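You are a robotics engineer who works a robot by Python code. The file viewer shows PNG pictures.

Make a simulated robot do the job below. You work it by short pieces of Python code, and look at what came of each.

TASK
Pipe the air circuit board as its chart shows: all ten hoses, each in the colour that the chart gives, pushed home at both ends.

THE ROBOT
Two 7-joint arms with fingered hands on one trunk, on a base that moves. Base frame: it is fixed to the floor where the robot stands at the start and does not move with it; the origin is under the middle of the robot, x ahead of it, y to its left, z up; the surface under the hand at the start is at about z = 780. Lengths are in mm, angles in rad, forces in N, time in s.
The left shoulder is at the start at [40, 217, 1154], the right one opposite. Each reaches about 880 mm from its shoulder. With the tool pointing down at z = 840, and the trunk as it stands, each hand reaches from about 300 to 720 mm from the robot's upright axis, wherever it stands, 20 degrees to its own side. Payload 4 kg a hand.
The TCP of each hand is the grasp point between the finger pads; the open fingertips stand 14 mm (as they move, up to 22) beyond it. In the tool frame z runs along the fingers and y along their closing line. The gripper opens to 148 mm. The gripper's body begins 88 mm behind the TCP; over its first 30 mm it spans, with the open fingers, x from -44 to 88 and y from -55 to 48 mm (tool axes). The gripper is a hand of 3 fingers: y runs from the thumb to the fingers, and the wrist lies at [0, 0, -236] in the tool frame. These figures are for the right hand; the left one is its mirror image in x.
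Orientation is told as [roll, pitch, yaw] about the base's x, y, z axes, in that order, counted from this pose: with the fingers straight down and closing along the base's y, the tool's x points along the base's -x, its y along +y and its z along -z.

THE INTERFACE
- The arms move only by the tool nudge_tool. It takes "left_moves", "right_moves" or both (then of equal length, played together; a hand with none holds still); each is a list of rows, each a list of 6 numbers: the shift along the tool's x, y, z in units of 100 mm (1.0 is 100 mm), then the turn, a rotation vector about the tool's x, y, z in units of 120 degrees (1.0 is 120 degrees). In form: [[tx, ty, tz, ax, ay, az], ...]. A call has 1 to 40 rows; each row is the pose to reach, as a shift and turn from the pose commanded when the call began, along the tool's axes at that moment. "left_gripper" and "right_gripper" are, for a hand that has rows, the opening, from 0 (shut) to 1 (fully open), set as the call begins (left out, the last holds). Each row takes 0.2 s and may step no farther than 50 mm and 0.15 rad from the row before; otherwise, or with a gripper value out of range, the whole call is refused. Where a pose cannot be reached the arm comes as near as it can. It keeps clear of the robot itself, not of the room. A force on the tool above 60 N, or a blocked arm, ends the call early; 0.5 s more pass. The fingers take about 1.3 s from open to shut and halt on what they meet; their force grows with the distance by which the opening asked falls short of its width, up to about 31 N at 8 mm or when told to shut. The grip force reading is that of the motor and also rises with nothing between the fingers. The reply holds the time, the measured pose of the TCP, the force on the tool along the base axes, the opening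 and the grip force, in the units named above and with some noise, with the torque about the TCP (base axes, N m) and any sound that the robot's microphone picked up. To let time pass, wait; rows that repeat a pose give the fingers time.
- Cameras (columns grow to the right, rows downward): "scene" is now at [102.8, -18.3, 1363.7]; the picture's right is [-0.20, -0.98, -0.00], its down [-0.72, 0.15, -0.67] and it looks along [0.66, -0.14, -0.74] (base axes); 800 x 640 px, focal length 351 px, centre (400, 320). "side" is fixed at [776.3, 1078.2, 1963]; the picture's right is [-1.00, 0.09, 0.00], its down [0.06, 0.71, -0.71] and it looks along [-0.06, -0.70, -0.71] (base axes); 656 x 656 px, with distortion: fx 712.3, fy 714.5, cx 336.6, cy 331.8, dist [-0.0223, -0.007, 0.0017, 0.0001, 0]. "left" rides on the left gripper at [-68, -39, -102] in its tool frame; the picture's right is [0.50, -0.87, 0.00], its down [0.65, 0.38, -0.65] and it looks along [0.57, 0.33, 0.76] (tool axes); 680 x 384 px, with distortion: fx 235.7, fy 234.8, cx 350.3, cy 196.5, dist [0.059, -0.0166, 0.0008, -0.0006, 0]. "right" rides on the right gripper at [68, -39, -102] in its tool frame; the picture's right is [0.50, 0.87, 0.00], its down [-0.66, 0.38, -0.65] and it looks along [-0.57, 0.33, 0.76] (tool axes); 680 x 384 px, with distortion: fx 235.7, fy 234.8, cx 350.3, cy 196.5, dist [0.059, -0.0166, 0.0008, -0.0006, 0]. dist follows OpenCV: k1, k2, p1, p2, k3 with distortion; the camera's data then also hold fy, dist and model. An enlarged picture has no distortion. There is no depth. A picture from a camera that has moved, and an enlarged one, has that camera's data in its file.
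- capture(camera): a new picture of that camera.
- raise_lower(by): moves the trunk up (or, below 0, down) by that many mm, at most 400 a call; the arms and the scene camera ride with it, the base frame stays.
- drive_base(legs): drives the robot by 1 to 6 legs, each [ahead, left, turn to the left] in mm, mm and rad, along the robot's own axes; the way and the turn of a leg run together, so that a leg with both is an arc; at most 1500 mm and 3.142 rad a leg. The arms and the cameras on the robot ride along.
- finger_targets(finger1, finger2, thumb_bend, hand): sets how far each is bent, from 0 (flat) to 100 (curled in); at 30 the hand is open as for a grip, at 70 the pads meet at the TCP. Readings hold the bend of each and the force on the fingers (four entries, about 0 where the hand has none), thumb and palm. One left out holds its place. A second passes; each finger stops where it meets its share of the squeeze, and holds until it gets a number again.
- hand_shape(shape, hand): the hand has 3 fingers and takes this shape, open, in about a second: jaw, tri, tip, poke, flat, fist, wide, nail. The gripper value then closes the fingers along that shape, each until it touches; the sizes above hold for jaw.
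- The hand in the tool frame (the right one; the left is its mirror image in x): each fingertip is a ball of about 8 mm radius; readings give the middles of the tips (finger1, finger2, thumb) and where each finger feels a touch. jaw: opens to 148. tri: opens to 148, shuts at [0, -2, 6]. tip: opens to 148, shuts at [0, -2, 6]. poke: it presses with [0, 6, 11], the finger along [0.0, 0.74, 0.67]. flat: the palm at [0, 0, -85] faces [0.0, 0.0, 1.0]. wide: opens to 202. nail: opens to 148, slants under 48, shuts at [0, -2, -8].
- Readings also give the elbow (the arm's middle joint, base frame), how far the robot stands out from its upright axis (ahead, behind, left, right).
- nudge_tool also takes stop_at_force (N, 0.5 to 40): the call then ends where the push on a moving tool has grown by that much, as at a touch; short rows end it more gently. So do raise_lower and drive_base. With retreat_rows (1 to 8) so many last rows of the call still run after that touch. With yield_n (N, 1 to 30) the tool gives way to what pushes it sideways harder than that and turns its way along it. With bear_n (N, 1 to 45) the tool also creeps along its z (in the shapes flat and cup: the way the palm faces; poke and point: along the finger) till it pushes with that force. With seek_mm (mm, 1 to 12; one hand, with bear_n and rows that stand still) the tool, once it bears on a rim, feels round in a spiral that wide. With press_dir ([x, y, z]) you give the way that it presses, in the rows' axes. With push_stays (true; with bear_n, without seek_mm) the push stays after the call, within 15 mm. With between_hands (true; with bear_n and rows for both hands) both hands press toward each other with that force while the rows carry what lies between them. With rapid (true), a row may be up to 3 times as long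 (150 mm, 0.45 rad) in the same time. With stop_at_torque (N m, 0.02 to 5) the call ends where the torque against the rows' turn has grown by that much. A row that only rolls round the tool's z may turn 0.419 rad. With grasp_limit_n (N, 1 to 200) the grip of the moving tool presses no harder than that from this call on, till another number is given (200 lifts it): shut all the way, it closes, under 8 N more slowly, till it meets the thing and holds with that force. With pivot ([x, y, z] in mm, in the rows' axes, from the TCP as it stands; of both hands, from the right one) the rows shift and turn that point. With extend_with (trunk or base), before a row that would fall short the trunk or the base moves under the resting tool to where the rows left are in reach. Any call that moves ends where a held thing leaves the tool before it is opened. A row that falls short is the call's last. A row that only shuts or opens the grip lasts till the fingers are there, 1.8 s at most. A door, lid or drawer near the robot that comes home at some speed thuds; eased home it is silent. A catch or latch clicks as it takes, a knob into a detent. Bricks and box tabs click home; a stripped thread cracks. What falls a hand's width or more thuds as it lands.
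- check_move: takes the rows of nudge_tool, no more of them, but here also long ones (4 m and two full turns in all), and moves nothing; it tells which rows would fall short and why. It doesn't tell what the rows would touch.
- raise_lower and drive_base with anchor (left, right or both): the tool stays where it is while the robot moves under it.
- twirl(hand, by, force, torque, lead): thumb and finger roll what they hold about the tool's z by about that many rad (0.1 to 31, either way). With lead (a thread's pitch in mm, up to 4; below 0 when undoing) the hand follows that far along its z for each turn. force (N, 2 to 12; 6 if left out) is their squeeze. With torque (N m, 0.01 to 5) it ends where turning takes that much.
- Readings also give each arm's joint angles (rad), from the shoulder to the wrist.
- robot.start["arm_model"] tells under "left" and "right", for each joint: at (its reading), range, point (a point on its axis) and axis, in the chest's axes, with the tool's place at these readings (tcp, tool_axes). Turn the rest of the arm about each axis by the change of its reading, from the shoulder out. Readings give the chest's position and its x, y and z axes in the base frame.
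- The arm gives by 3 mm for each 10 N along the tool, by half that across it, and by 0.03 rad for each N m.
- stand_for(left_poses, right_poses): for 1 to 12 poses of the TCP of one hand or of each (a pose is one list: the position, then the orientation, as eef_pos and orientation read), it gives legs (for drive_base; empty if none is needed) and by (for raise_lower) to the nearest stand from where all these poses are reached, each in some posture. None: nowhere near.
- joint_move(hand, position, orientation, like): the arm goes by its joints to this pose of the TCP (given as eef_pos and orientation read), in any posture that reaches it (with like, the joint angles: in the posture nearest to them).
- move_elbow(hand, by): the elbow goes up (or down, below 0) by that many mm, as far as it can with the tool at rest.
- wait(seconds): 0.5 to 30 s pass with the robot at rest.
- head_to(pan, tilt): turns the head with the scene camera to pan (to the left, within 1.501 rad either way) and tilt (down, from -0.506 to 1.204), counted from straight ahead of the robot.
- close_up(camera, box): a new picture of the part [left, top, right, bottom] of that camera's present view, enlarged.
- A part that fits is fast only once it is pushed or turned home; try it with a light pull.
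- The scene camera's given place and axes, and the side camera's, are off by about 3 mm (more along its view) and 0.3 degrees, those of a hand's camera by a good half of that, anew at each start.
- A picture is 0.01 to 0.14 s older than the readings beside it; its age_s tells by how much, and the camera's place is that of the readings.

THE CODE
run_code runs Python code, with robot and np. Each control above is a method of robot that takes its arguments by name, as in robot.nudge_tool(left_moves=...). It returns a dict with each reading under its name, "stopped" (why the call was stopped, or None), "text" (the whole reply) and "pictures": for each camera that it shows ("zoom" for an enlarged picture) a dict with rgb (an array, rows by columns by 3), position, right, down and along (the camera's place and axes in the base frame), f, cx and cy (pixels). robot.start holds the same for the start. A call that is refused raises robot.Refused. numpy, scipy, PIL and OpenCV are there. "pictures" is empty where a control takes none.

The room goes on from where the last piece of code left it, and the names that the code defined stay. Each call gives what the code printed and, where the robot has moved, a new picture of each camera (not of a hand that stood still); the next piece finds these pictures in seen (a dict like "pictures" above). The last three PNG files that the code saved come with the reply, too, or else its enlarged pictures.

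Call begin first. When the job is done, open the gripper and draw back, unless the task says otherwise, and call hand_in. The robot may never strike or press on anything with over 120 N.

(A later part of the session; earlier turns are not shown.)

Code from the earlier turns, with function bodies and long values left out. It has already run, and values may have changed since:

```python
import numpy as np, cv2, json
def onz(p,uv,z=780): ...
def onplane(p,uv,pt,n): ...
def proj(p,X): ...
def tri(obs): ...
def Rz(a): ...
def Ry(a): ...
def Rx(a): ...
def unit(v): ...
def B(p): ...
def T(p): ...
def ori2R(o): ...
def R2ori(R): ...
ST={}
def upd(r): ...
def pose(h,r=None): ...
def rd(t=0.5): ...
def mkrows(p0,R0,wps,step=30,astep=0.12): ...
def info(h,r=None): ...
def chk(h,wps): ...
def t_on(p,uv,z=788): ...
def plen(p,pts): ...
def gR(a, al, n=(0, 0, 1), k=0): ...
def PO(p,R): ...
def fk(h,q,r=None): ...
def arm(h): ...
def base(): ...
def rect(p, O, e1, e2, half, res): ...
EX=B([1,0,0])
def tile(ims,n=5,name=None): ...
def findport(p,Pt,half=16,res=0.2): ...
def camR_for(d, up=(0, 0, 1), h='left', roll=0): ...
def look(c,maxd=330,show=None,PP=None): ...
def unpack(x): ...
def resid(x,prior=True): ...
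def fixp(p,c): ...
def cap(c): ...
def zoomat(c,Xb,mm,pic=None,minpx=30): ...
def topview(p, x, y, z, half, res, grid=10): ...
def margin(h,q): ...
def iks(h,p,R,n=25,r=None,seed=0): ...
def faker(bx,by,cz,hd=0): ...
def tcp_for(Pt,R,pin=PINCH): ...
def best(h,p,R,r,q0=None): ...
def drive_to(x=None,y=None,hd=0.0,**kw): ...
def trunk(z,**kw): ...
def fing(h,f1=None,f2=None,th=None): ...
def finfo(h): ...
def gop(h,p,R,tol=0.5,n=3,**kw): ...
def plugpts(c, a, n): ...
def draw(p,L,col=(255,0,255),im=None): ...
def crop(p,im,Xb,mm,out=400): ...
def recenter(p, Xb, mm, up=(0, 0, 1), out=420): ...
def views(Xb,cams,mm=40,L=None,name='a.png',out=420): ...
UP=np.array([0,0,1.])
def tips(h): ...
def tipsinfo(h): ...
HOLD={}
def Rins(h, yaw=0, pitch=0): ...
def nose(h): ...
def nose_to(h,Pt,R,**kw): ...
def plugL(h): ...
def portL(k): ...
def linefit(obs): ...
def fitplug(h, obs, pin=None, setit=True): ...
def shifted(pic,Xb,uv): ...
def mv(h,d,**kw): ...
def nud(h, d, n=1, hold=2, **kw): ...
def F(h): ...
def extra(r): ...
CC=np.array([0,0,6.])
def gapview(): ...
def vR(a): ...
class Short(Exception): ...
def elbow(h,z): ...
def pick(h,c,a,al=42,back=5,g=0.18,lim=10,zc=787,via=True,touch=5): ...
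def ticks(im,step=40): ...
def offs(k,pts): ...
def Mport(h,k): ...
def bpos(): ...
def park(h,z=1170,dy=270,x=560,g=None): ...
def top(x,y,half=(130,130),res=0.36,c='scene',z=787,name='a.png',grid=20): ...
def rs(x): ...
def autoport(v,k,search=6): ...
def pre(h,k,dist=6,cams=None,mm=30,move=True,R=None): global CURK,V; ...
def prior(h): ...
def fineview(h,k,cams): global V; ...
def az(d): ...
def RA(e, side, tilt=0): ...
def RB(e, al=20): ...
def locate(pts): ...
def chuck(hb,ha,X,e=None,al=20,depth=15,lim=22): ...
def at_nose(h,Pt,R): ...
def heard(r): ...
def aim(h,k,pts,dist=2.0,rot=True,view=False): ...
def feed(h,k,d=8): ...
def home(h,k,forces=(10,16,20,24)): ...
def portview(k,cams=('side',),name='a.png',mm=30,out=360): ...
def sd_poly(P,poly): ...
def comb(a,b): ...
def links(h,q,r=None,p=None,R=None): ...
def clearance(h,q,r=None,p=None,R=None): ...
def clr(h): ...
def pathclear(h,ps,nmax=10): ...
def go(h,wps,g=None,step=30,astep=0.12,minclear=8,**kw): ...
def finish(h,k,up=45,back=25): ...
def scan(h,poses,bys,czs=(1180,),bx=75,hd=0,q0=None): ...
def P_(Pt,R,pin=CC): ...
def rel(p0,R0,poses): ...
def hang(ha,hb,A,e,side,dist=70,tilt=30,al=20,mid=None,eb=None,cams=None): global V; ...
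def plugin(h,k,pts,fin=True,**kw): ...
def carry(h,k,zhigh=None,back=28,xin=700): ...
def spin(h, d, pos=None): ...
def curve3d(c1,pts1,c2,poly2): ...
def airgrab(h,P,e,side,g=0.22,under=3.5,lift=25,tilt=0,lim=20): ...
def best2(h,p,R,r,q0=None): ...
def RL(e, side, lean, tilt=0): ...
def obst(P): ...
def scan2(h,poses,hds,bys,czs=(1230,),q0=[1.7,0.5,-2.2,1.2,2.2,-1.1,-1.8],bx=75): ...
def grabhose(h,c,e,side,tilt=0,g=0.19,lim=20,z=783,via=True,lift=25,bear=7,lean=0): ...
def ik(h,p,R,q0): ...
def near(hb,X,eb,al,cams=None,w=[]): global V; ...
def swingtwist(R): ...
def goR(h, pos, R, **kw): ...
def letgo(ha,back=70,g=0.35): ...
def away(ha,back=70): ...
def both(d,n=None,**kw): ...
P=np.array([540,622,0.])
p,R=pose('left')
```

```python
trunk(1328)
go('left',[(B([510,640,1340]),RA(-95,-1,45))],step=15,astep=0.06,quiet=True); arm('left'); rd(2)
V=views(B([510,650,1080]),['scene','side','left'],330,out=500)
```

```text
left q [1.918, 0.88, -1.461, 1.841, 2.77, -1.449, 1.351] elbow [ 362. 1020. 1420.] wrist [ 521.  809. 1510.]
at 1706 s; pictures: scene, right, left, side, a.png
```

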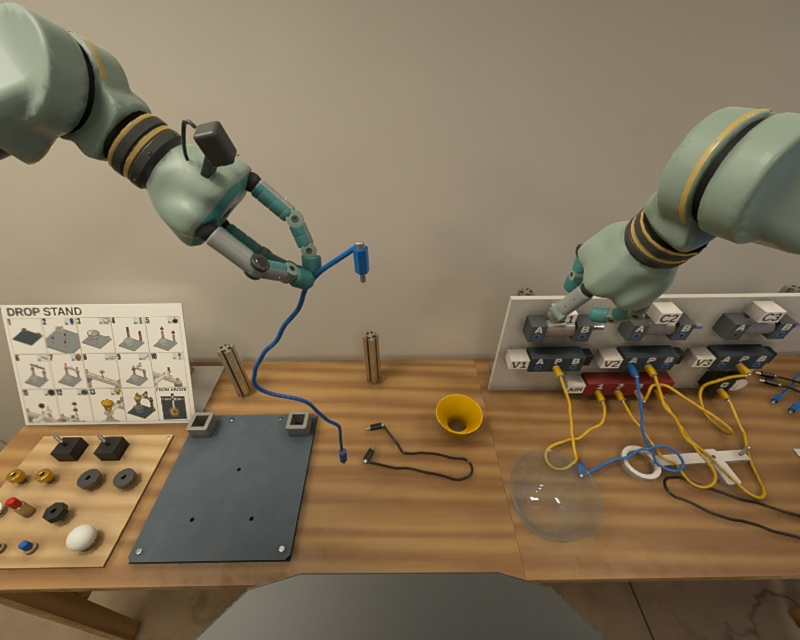

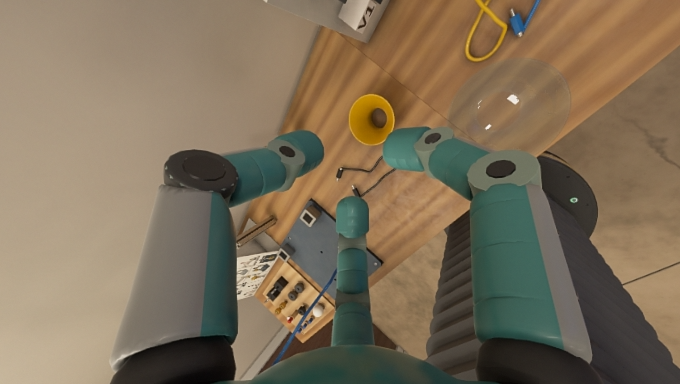

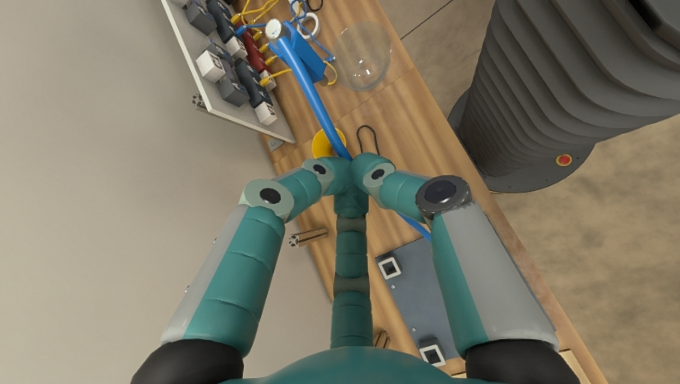

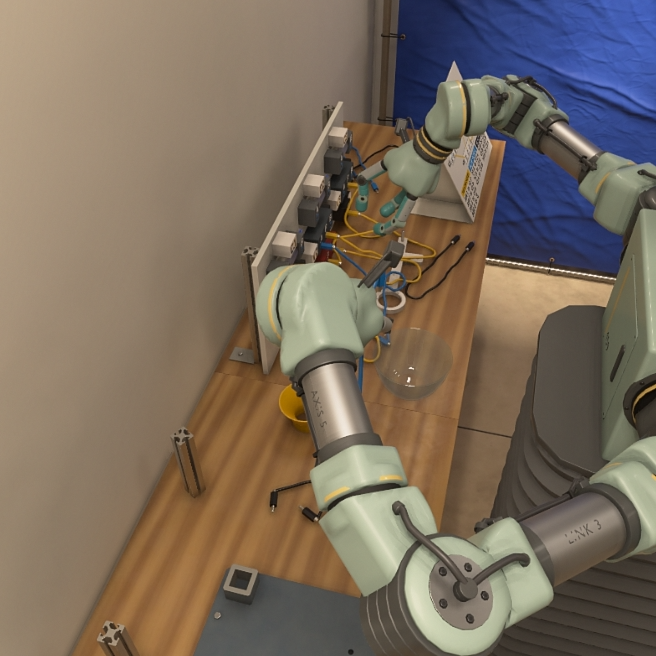

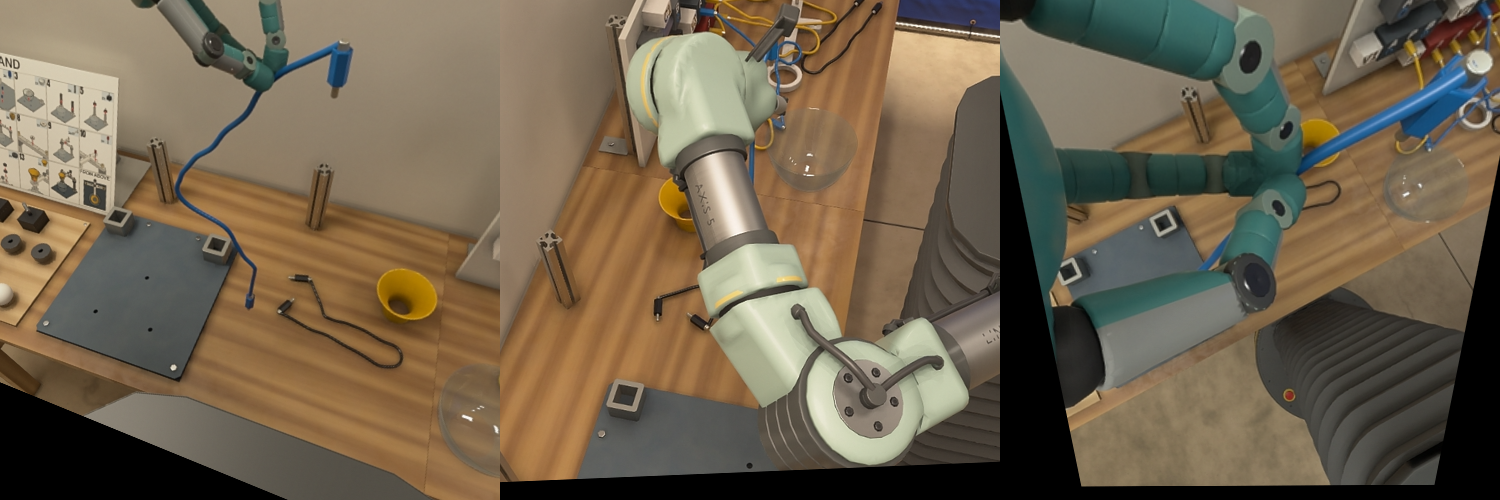

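```python
s=cap('scene')
for x in (470,510,550): print(T(onplane(s,(343,463),B([x,0,0]),EX)).round())
print(T(tri([(V['scene'],(249,307)),(seen['right'],(340,262))])[0]))
```

```text
[ 470.  629. 1009.]
[510. 642. 933.]
[550. 655. 857.]
[501.54 652.02 969.02]
at 1709 s; pictures: none, as the robot has not moved
```

```python
drive_to(75,240); drive_to(75,-40); rd(2)
info('left'); info('right')
```

```text
base [ 76.4 239.1] -0.012 chest z 1329.8
base [ 76.7 -39.7] -0.011 chest z 1329.8
left T [ 508.3   57.1 1342. ] z [-0.07 -0.7  -0.71] y [ 1.   -0.09 -0.  ] F [ 0.8  0.4 -0.8] w 0.0 gf 20.0 stop None
right T [ 556.2 -286.2 1256.2] z [ 0.5   0.   -0.87] y [-0.87  0.   -0.5 ] F [0.6 0.5 0. ] w 36.9 gf 0.0 stop None
at 1748 s; pictures: scene, right, left, side
```

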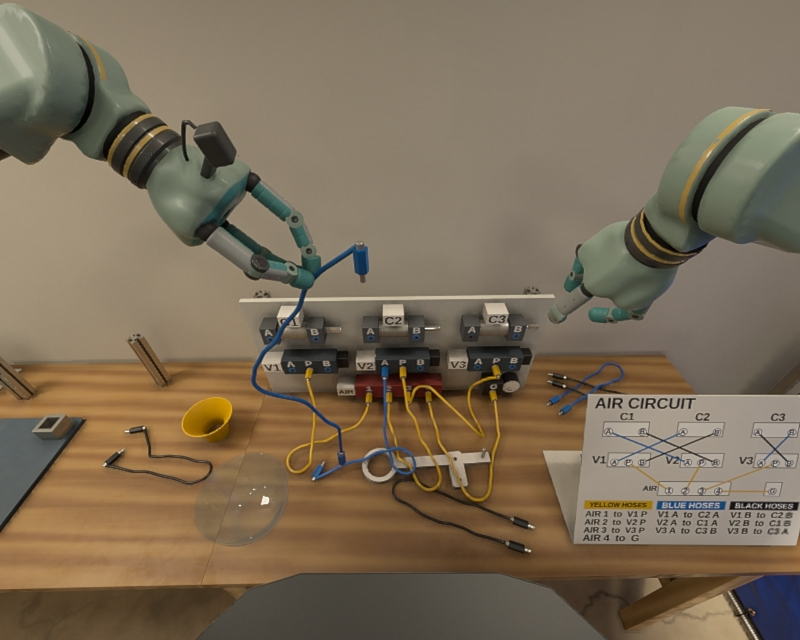

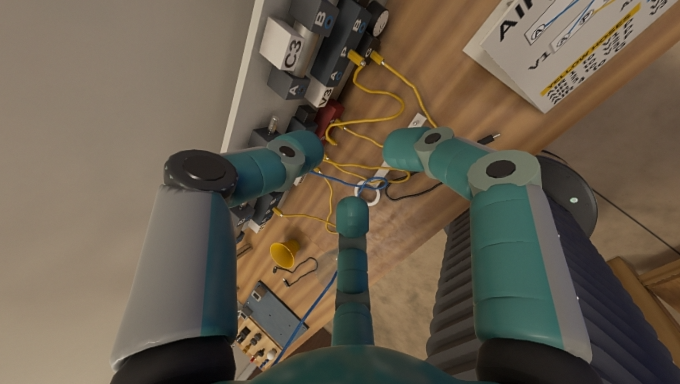

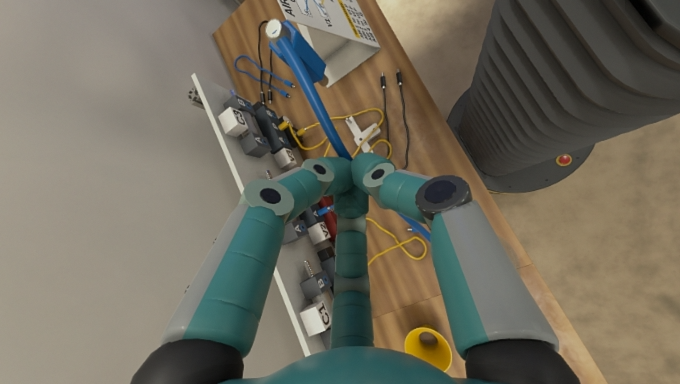

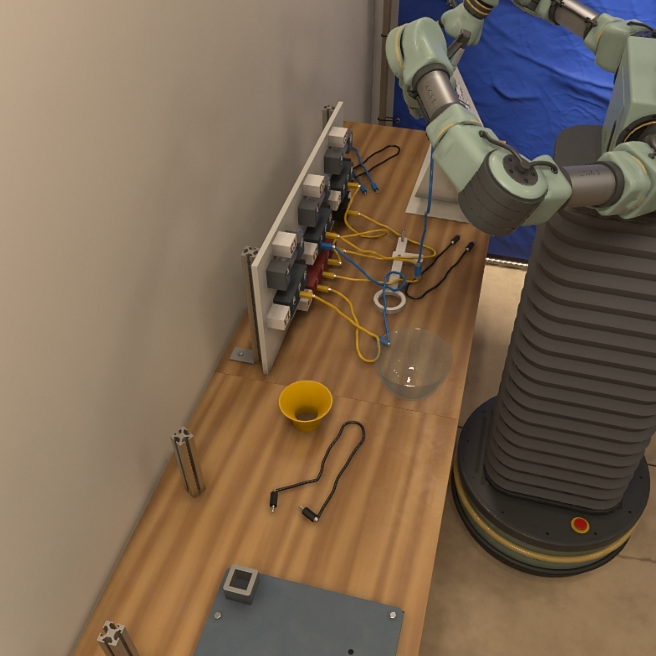

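```python
go('left',[(B([470,20,1290]),RA(-95,-1,35))],step=15,astep=0.06,quiet=True)
trunk(1250)
go('left',[(B([470,20,1180]),RA(-95,-1,30)),(B([520,0,1150]),RA(-95,-1,30))],step=10,astep=0.06,quiet=True); arm('left'); rd(1)
A=T(pose('left')[0]); V=views(B(A+[0,-70,10]),['left','scene','side'],80,out=400)
```

```text
left q [1.85, 0.663, -1.616, 1.922, 2.398, -1.335, 1.52] elbow [ 416.  375. 1334.] wrist [ 526.  119. 1354.]
at 1757 s; pictures: scene, right, left, side, a.png
```

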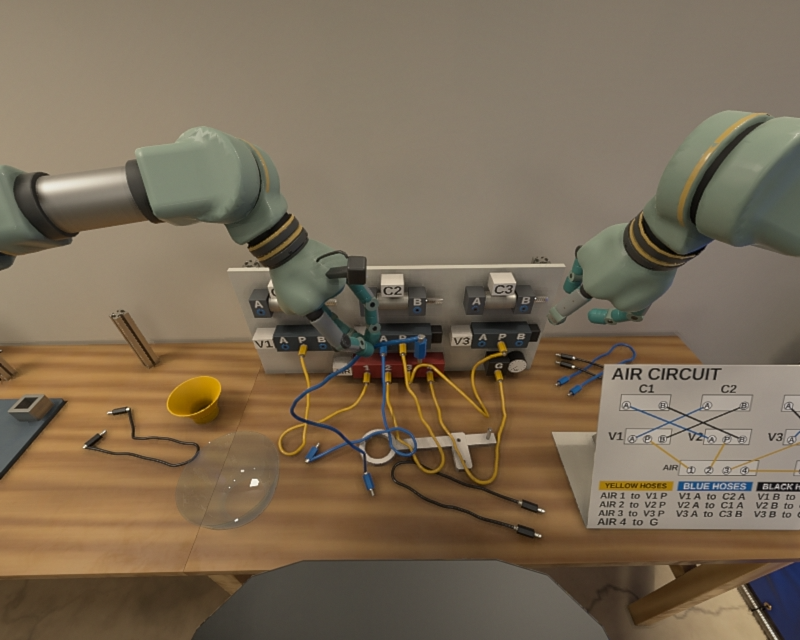

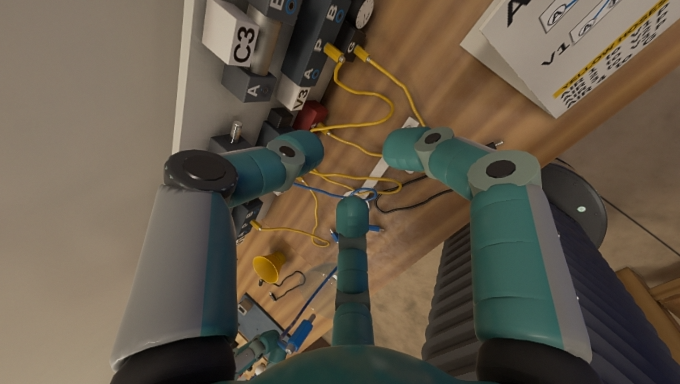

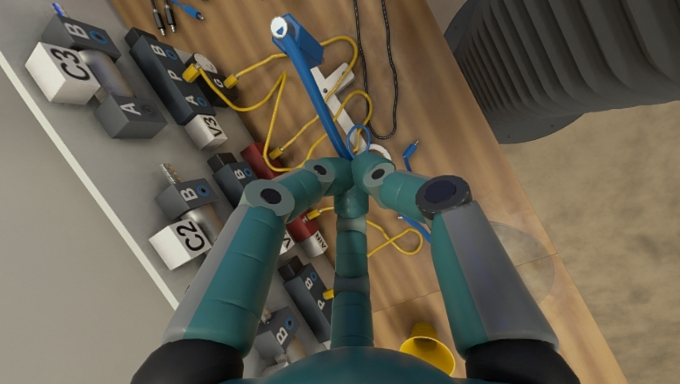

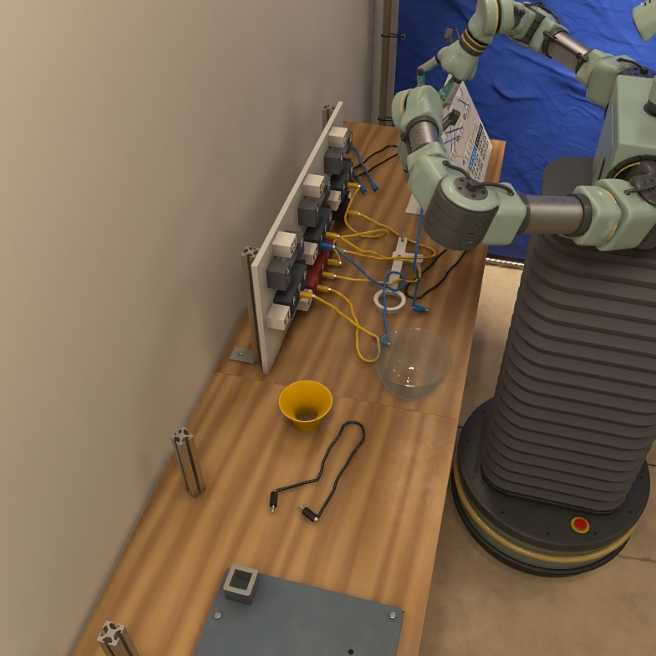

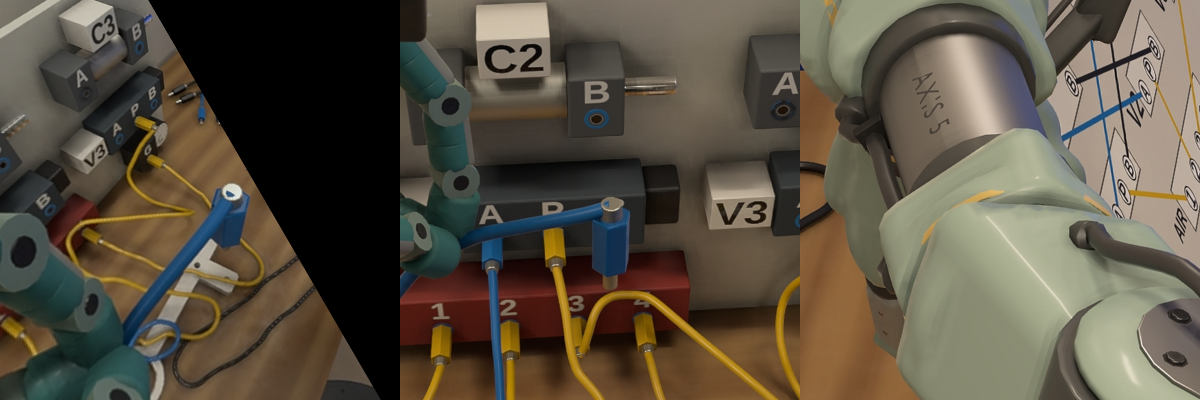

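```python
X=locate({'left':[((232,191),0)],'scene':[((212,204),0),((211,288),45.5)]})
goR('right',X+az(-95)*130+[0,0,20],RB(-95,25),g=0.4)
near('right',X,-95,25,cams=['right','scene','left'])
```

```text
ferrule top [ 508.25  -74.29 1166.16] res 1.1
right q [1.796, 0.787, -1.388, 2.018, 2.452, -1.648, 0.279] elbow [ 381. -496. 1320.] wrist [ 488. -248. 1393.]
at 1765 s; pictures: scene, right, side, a.png
```

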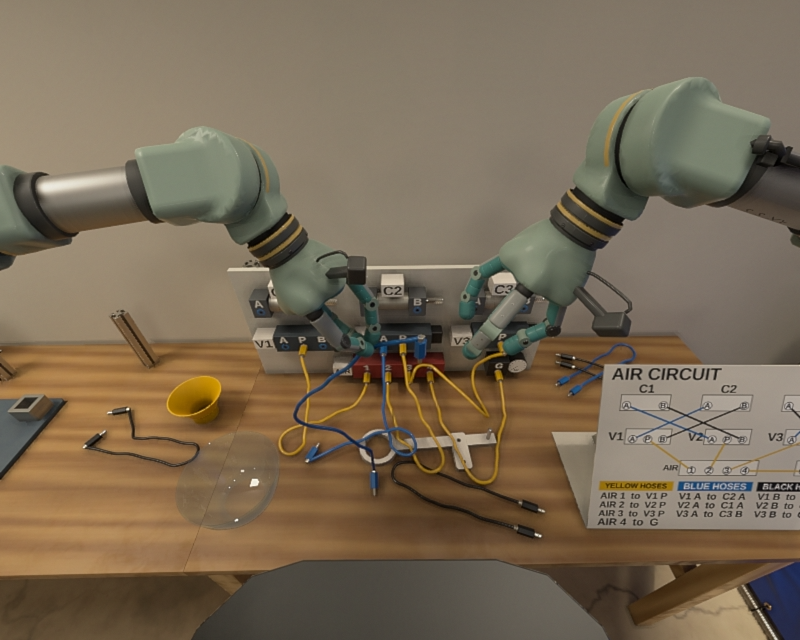

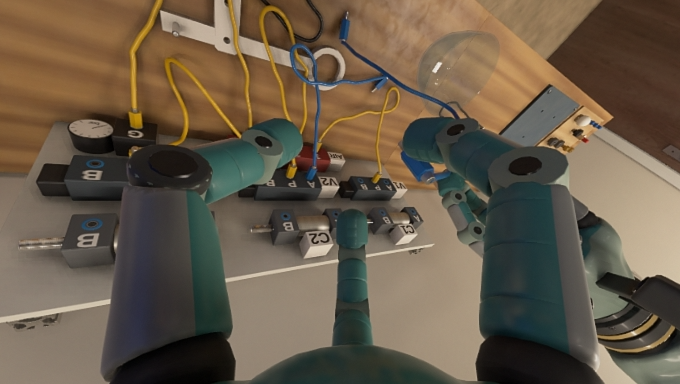

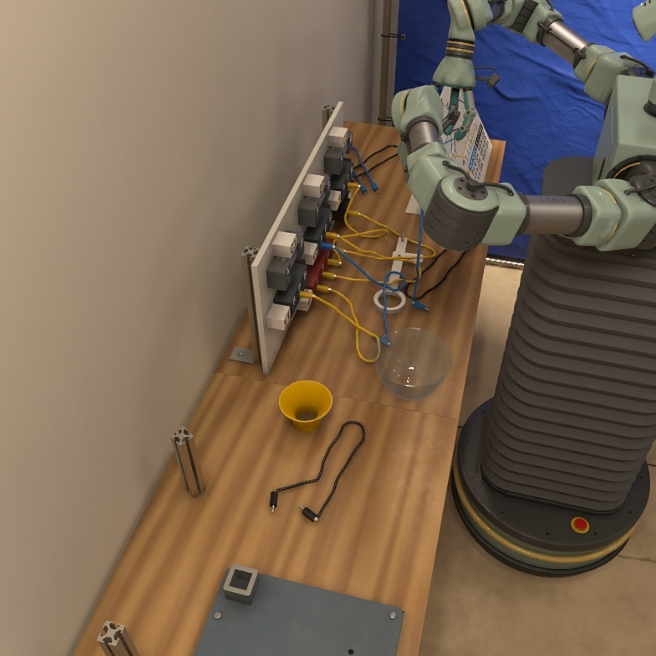

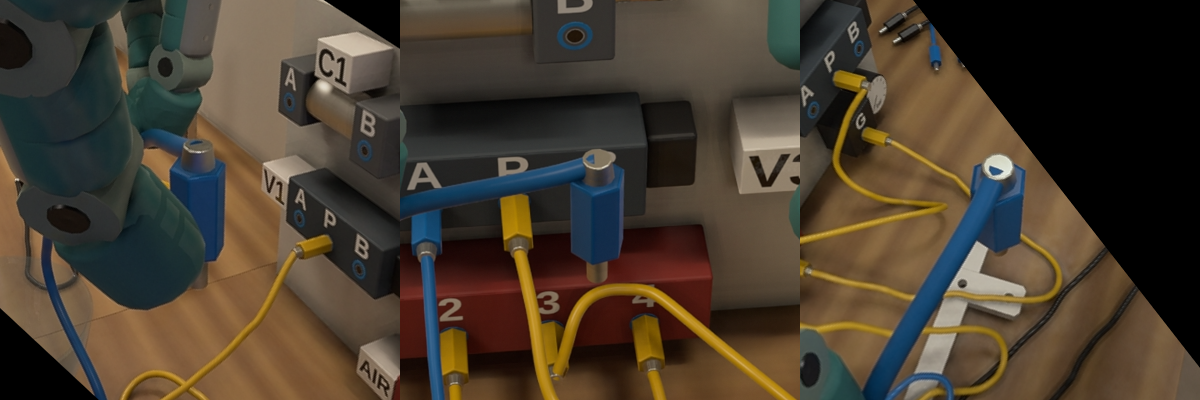

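```python
X=locate({'right':[((198,146),0),((198,287),45.5)],'scene':[((199,158),0),((197,279),45.5)],'left':[((198,168),0)]})
chuck('right','left',X,al=25,depth=17.5,lim=20)
rd(); V=views(B(nose('right')+[0,0,20]),['right','scene','left'],45,out=400)
```

```text
ferrule top [ 507.96  -73.72 1166.79] res 1.0
hose azimuth -99 dist 75.0 dz 19.0
right bend [66.0, 68.0, 69.0] tips [[14.6, 6.0, 5.8], [-9.5, 6.5, 5.0], [0.2, -6.8, 4.9]] ff [20.3, 15.7, 0.0, 0.0, 15.6, 0.0] gf 19.9 [('right_touch', [[9.5, 4.5, 5.2], [-5.4, 7.6, 4.6], [0.8, -1.7, 5.8]])]
at 1774 s; pictures: scene, right, side, a.png
```

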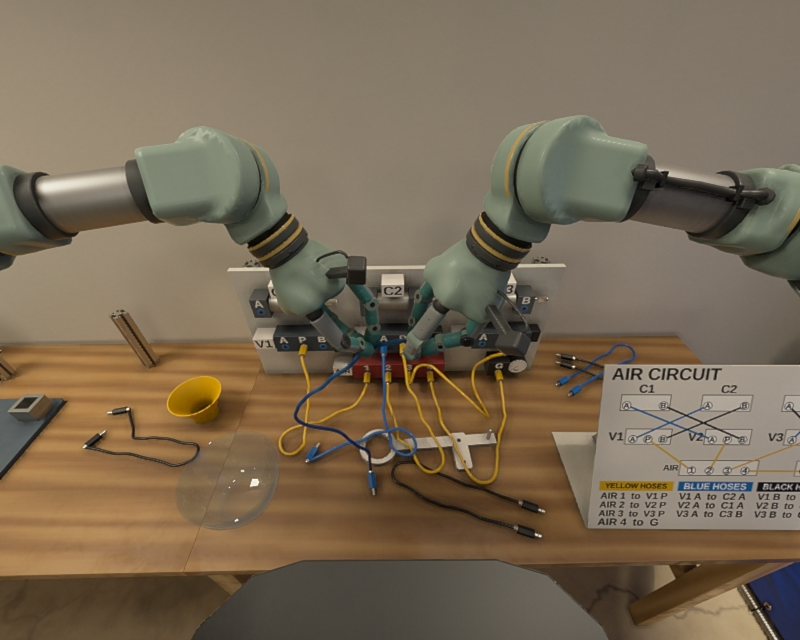

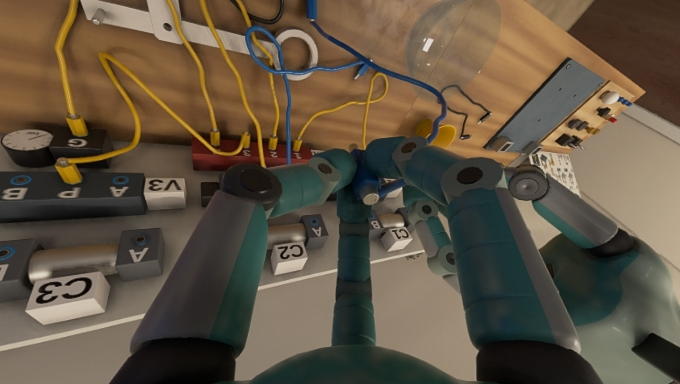

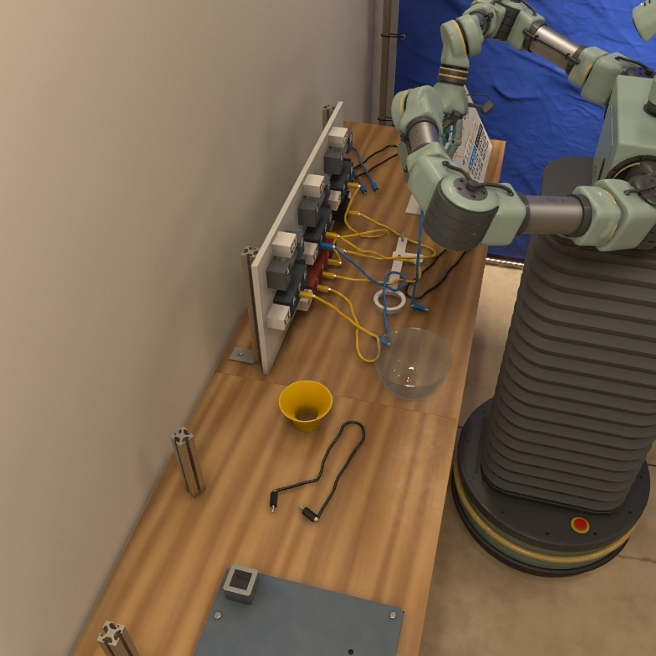

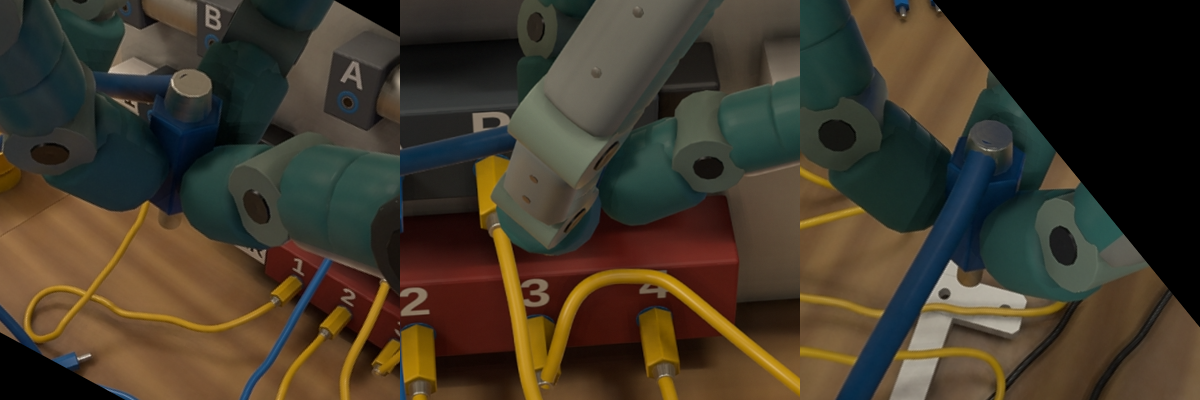

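```python
fitplug('right',[(V['right'],(191,83),46),(V['right'],(171,223),0.4),(V['left'],(190,134),46),(V['left'],(168,281),0.4)])
rd(3); finfo('right')
```

```text
nose [-0.73  1.7  34.99] ax [-0.   -0.2   0.98] world [ 510.86  -60.63 1123.39] [ 0.04  0.23 -0.97] res 0.9
right bend [67.0, 68.0, 70.0] tips [[12.8, 8.6, 5.2], [-11.1, 6.1, 4.7], [0.2, -6.8, 4.9]] ff [17.3, 15.9, 0.1, 0.1, 11.1, 0.0] gf 16.3 [('right_touch', [[8.2, 6.4, 5.6], [-7.1, 4.8, 6.2], [0.3, -2.2, 6.4]])]
at 1777 s; pictures: scene, side
```

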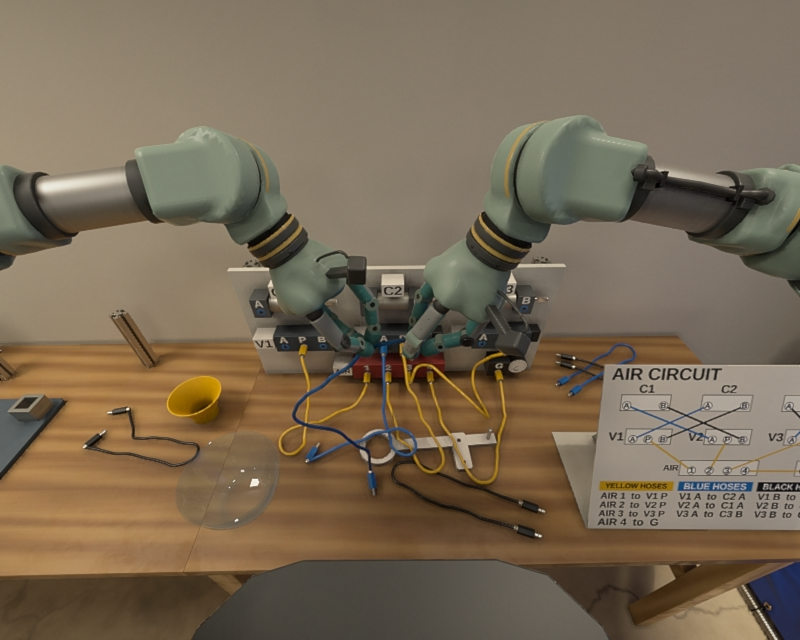

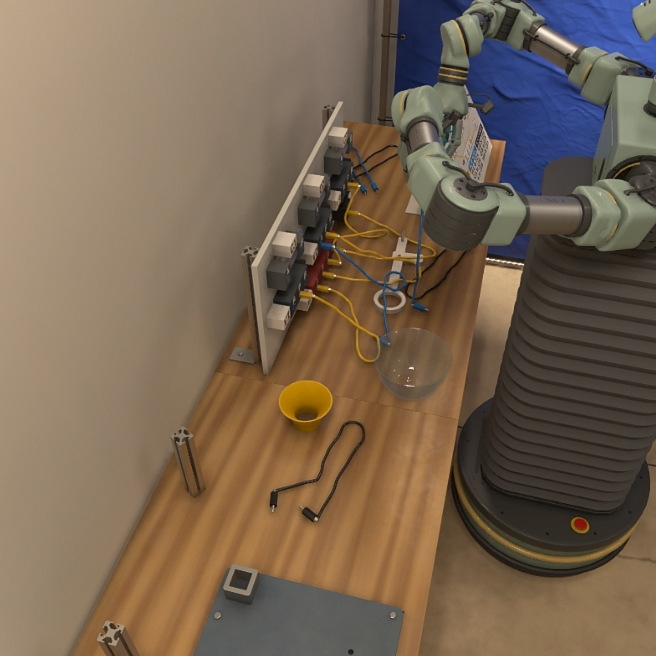

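```python
nud('right',[0,0,0],hold=6,right_gripper=0.33); rd(1.5)
V=views(B(X-[0,0,15]),['right','scene','left'],45,out=400)
for c in V: print(c,proj(V[c],B(X)).round(),proj(V[c],B(X-[0,0,45.5])).round())
```

```text
right [200. 143.] [200. 293.]
scene [200. 151.] [200. 292.]
left [200. 162.] [200. 260.]
at 1782 s; pictures: scene, right, side, a.png
```

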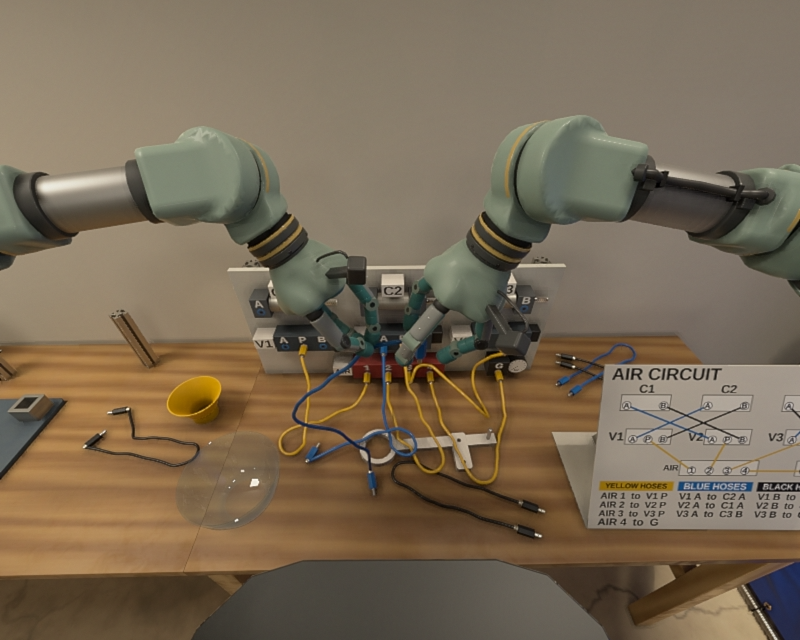

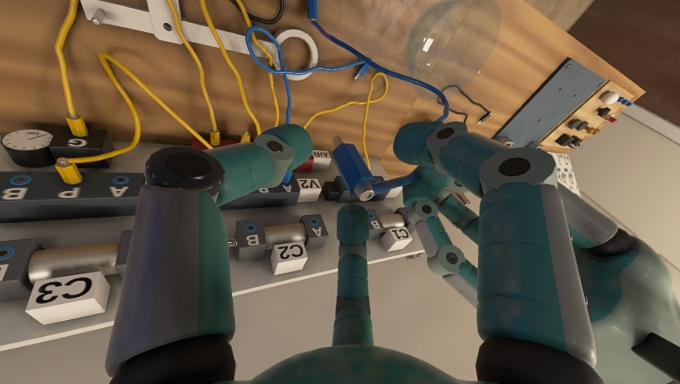

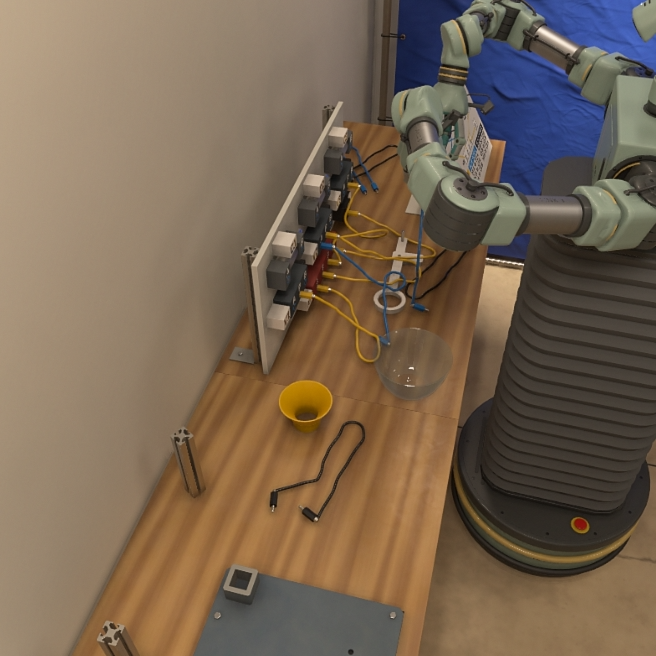

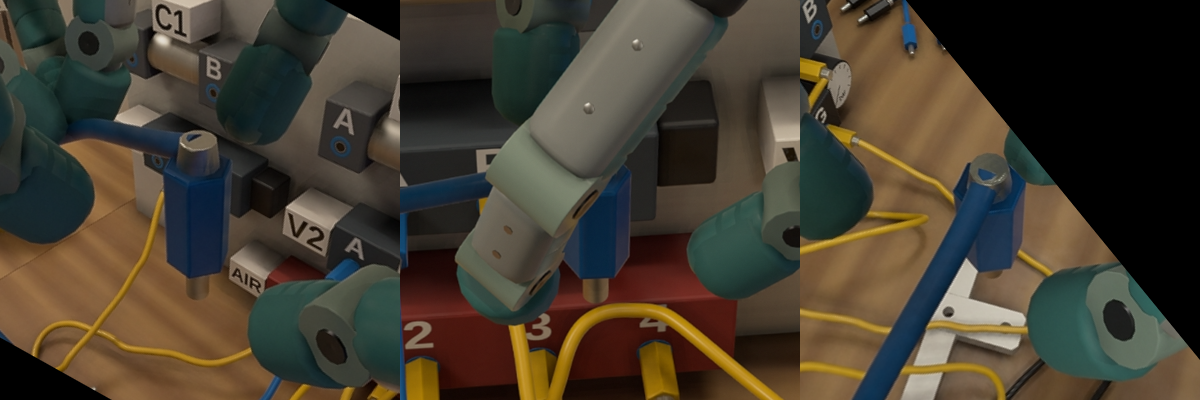

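```python
def chuck2(hb,ha,X,e=None,al=20,depth=17.5,lim=20,off=3.5,appr=True):
    A=T(pose(ha)[0]); d=X-A
    if e is None: e=np.degrees(np.arctan2(d[1],d[0]))
    print('hose azimuth',round(e),'dist',np.linalg.norm(d[:2]).round(),'dz',d[2].round())
    R=RB(e,al); C=X-[0,0,depth]-az(e)*off
    if appr: go(hb,[(tcp_for(C+az(e)*45+[0,0,12],R,CC),R)],g=0.33,quiet=True)
    go(hb,[(tcp_for(C,R,CC),R)],step=10,quiet=True); gop(hb,tcp_for(C,R,CC),R,tol=0.8,n=1)
    r=nud(hb,[0,0,0],hold=9,**{hb+'_gripper':0.0},grasp_limit_n=lim); finfo(hb)
    ff=r[hb+'_finger forces']
    ax=R.T@(-UP); HOLD[hb]=dict(ax=ax,nose=CC+ax*(46-depth))
    if min(ff[0],ff[1],ff[4])<4: raise Short('not a three-finger hold')
X=locate({'right':[((197,139),0),((197,294),45.5)],'scene':[((195,298),45.5)],'left':[((188,168),0)]})
chuck2('right','left',X,appr=False)
rd(2); finfo('right'); V=views(B(nose('right')+[0,0,20]),['right','scene','left'],45,out=400)
```

```text
ferrule top [ 508.96  -72.12 1165.47] res 1.1
hose azimuth -99 dist 74.0 dz 17.0
right bend [67.0, 67.0, 71.0] tips [[12.2, 6.4, 6.6], [-12.9, 8.4, 5.9], [-0.2, -5.3, 5.0]] ff [14.5, 12.3, 0.0, 0.0, 12.7, 0.1] gf 13.6 [('right_touch', [[7.3, 5.2, 5.0], [-6.5, 7.5, 4.7], [1.2, -1.7, 4.8]])]
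right bend [67.0, 70.0, 71.0] tips [[12.3, 6.9, 5.5], [-10.8, 3.8, 3.2], [0.2, -4.3, 4.9]] ff [18.5, 12.2, 0.0, 0.0, 12.0, 0.0] gf 17.3 [('right_touch', [[7.2, 5.8, 4.4], [-5.6, 4.5, 4.9], [1.0, 0.4, 4.2]])]
at 1791 s; pictures: scene, right, side, a.png
```

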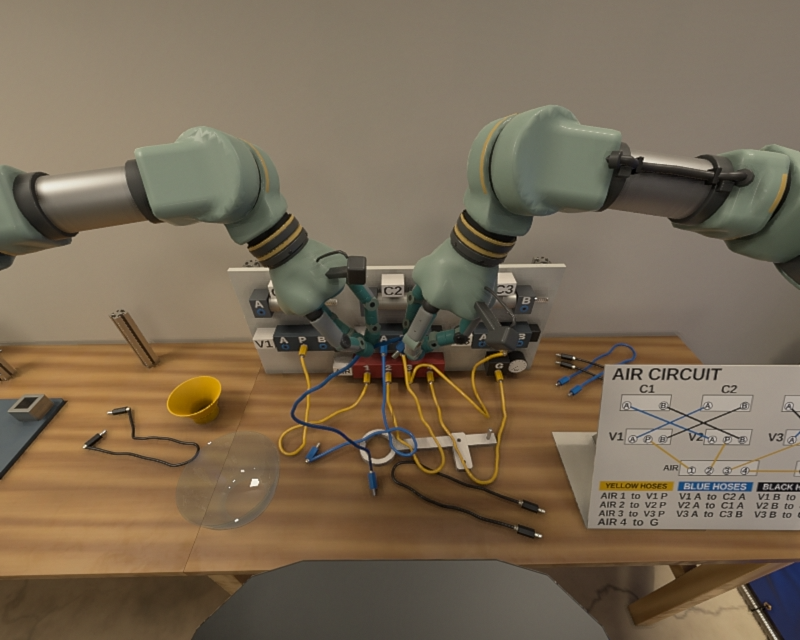

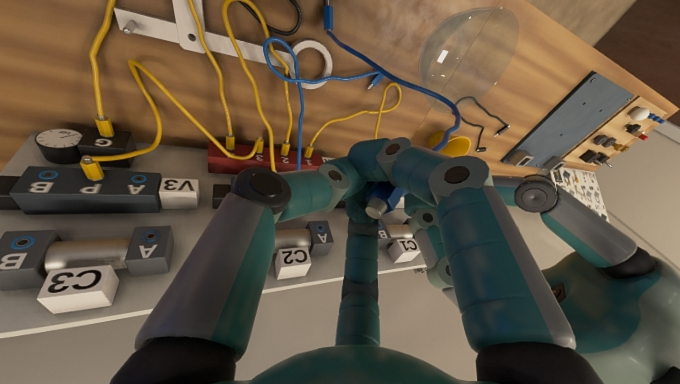

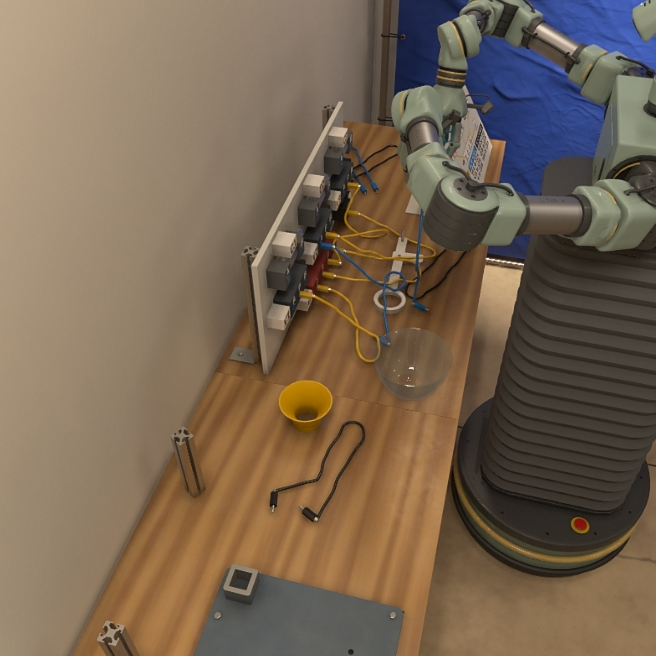

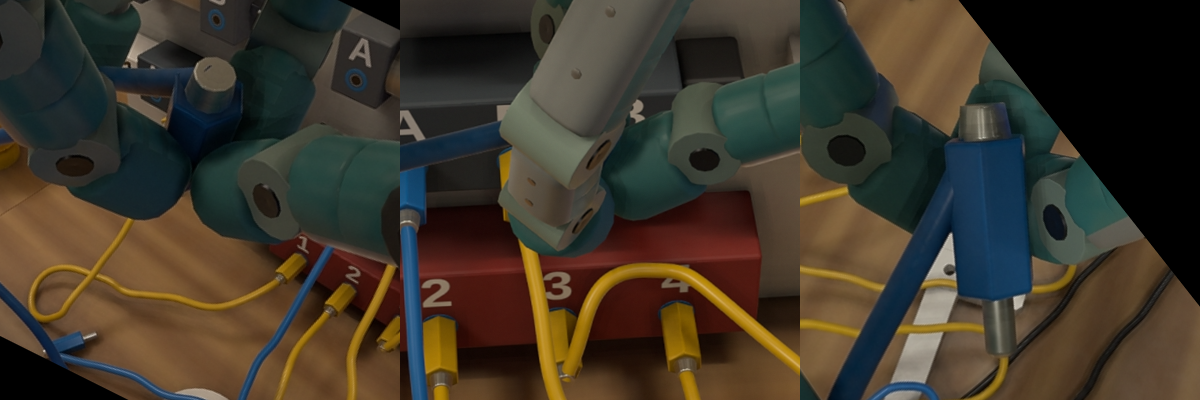

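```python
nud('right',[0,0,0],hold=6,right_gripper=0.33); rd(2)
V=views(B(X-[0,0,15]),['right','scene','left'],45,out=400)
for c in V: print(c,proj(V[c],B(X)).round(),proj(V[c],B(X-[0,0,45.5])).round())
```

```text
right [200. 146.] [200. 288.]
scene [200. 151.] [200. 292.]
left [200. 162.] [200. 259.]
at 1797 s; pictures: scene, right, side, a.png
```

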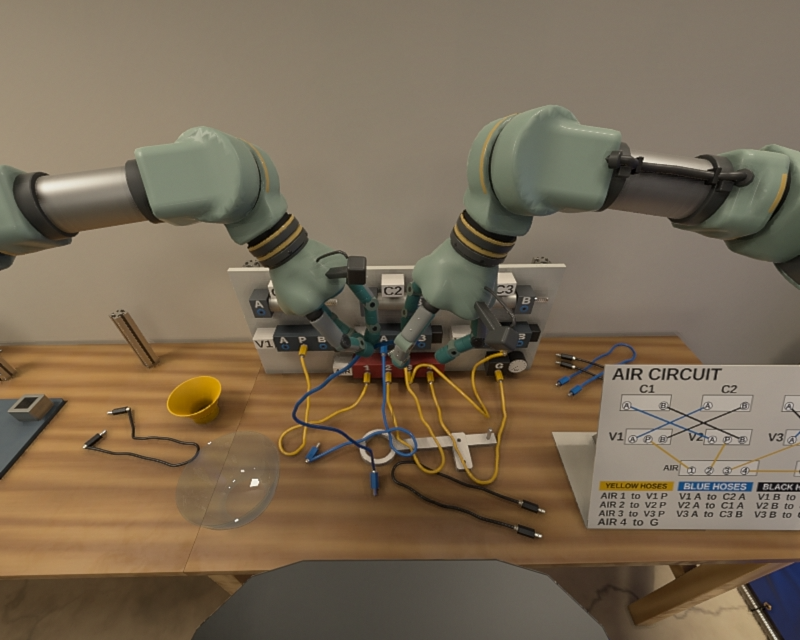

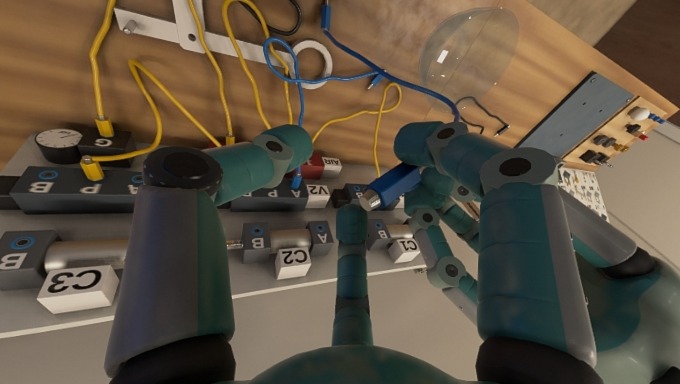

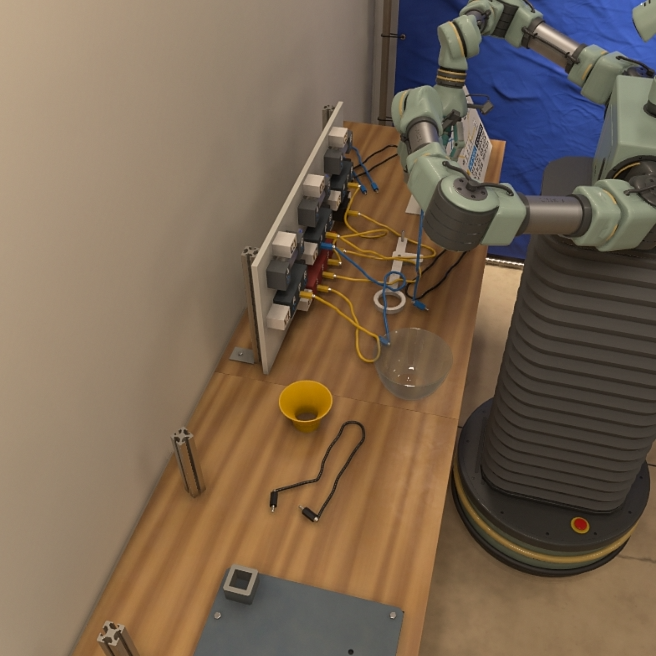

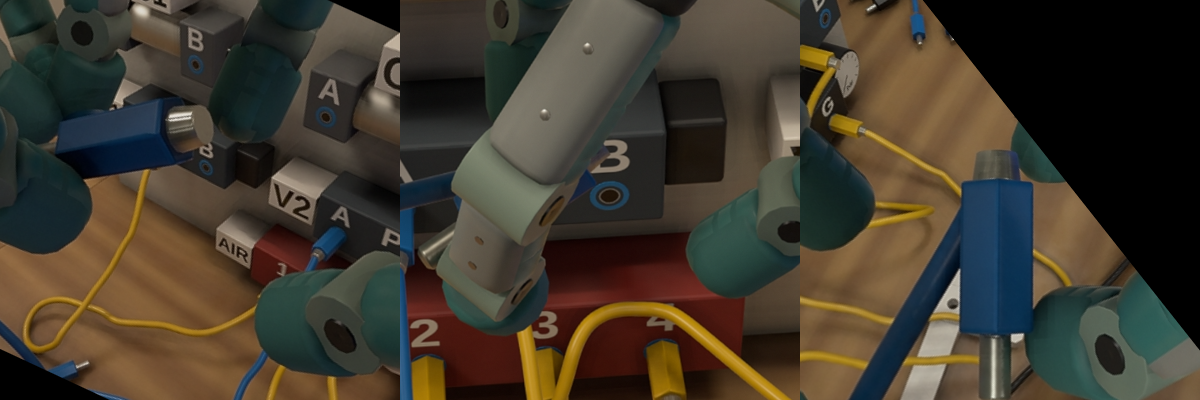

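```python
nud('right',[0,0,0],hold=4,right_gripper=0.45)
nud('right',az(-99)*50+[0,0,15],n=5); rd(2)
V=views(B(X-[0,0,15]),['right','scene','left'],55,out=400)
```

```text
at 1803 s; pictures: scene, right, side, a.png
```

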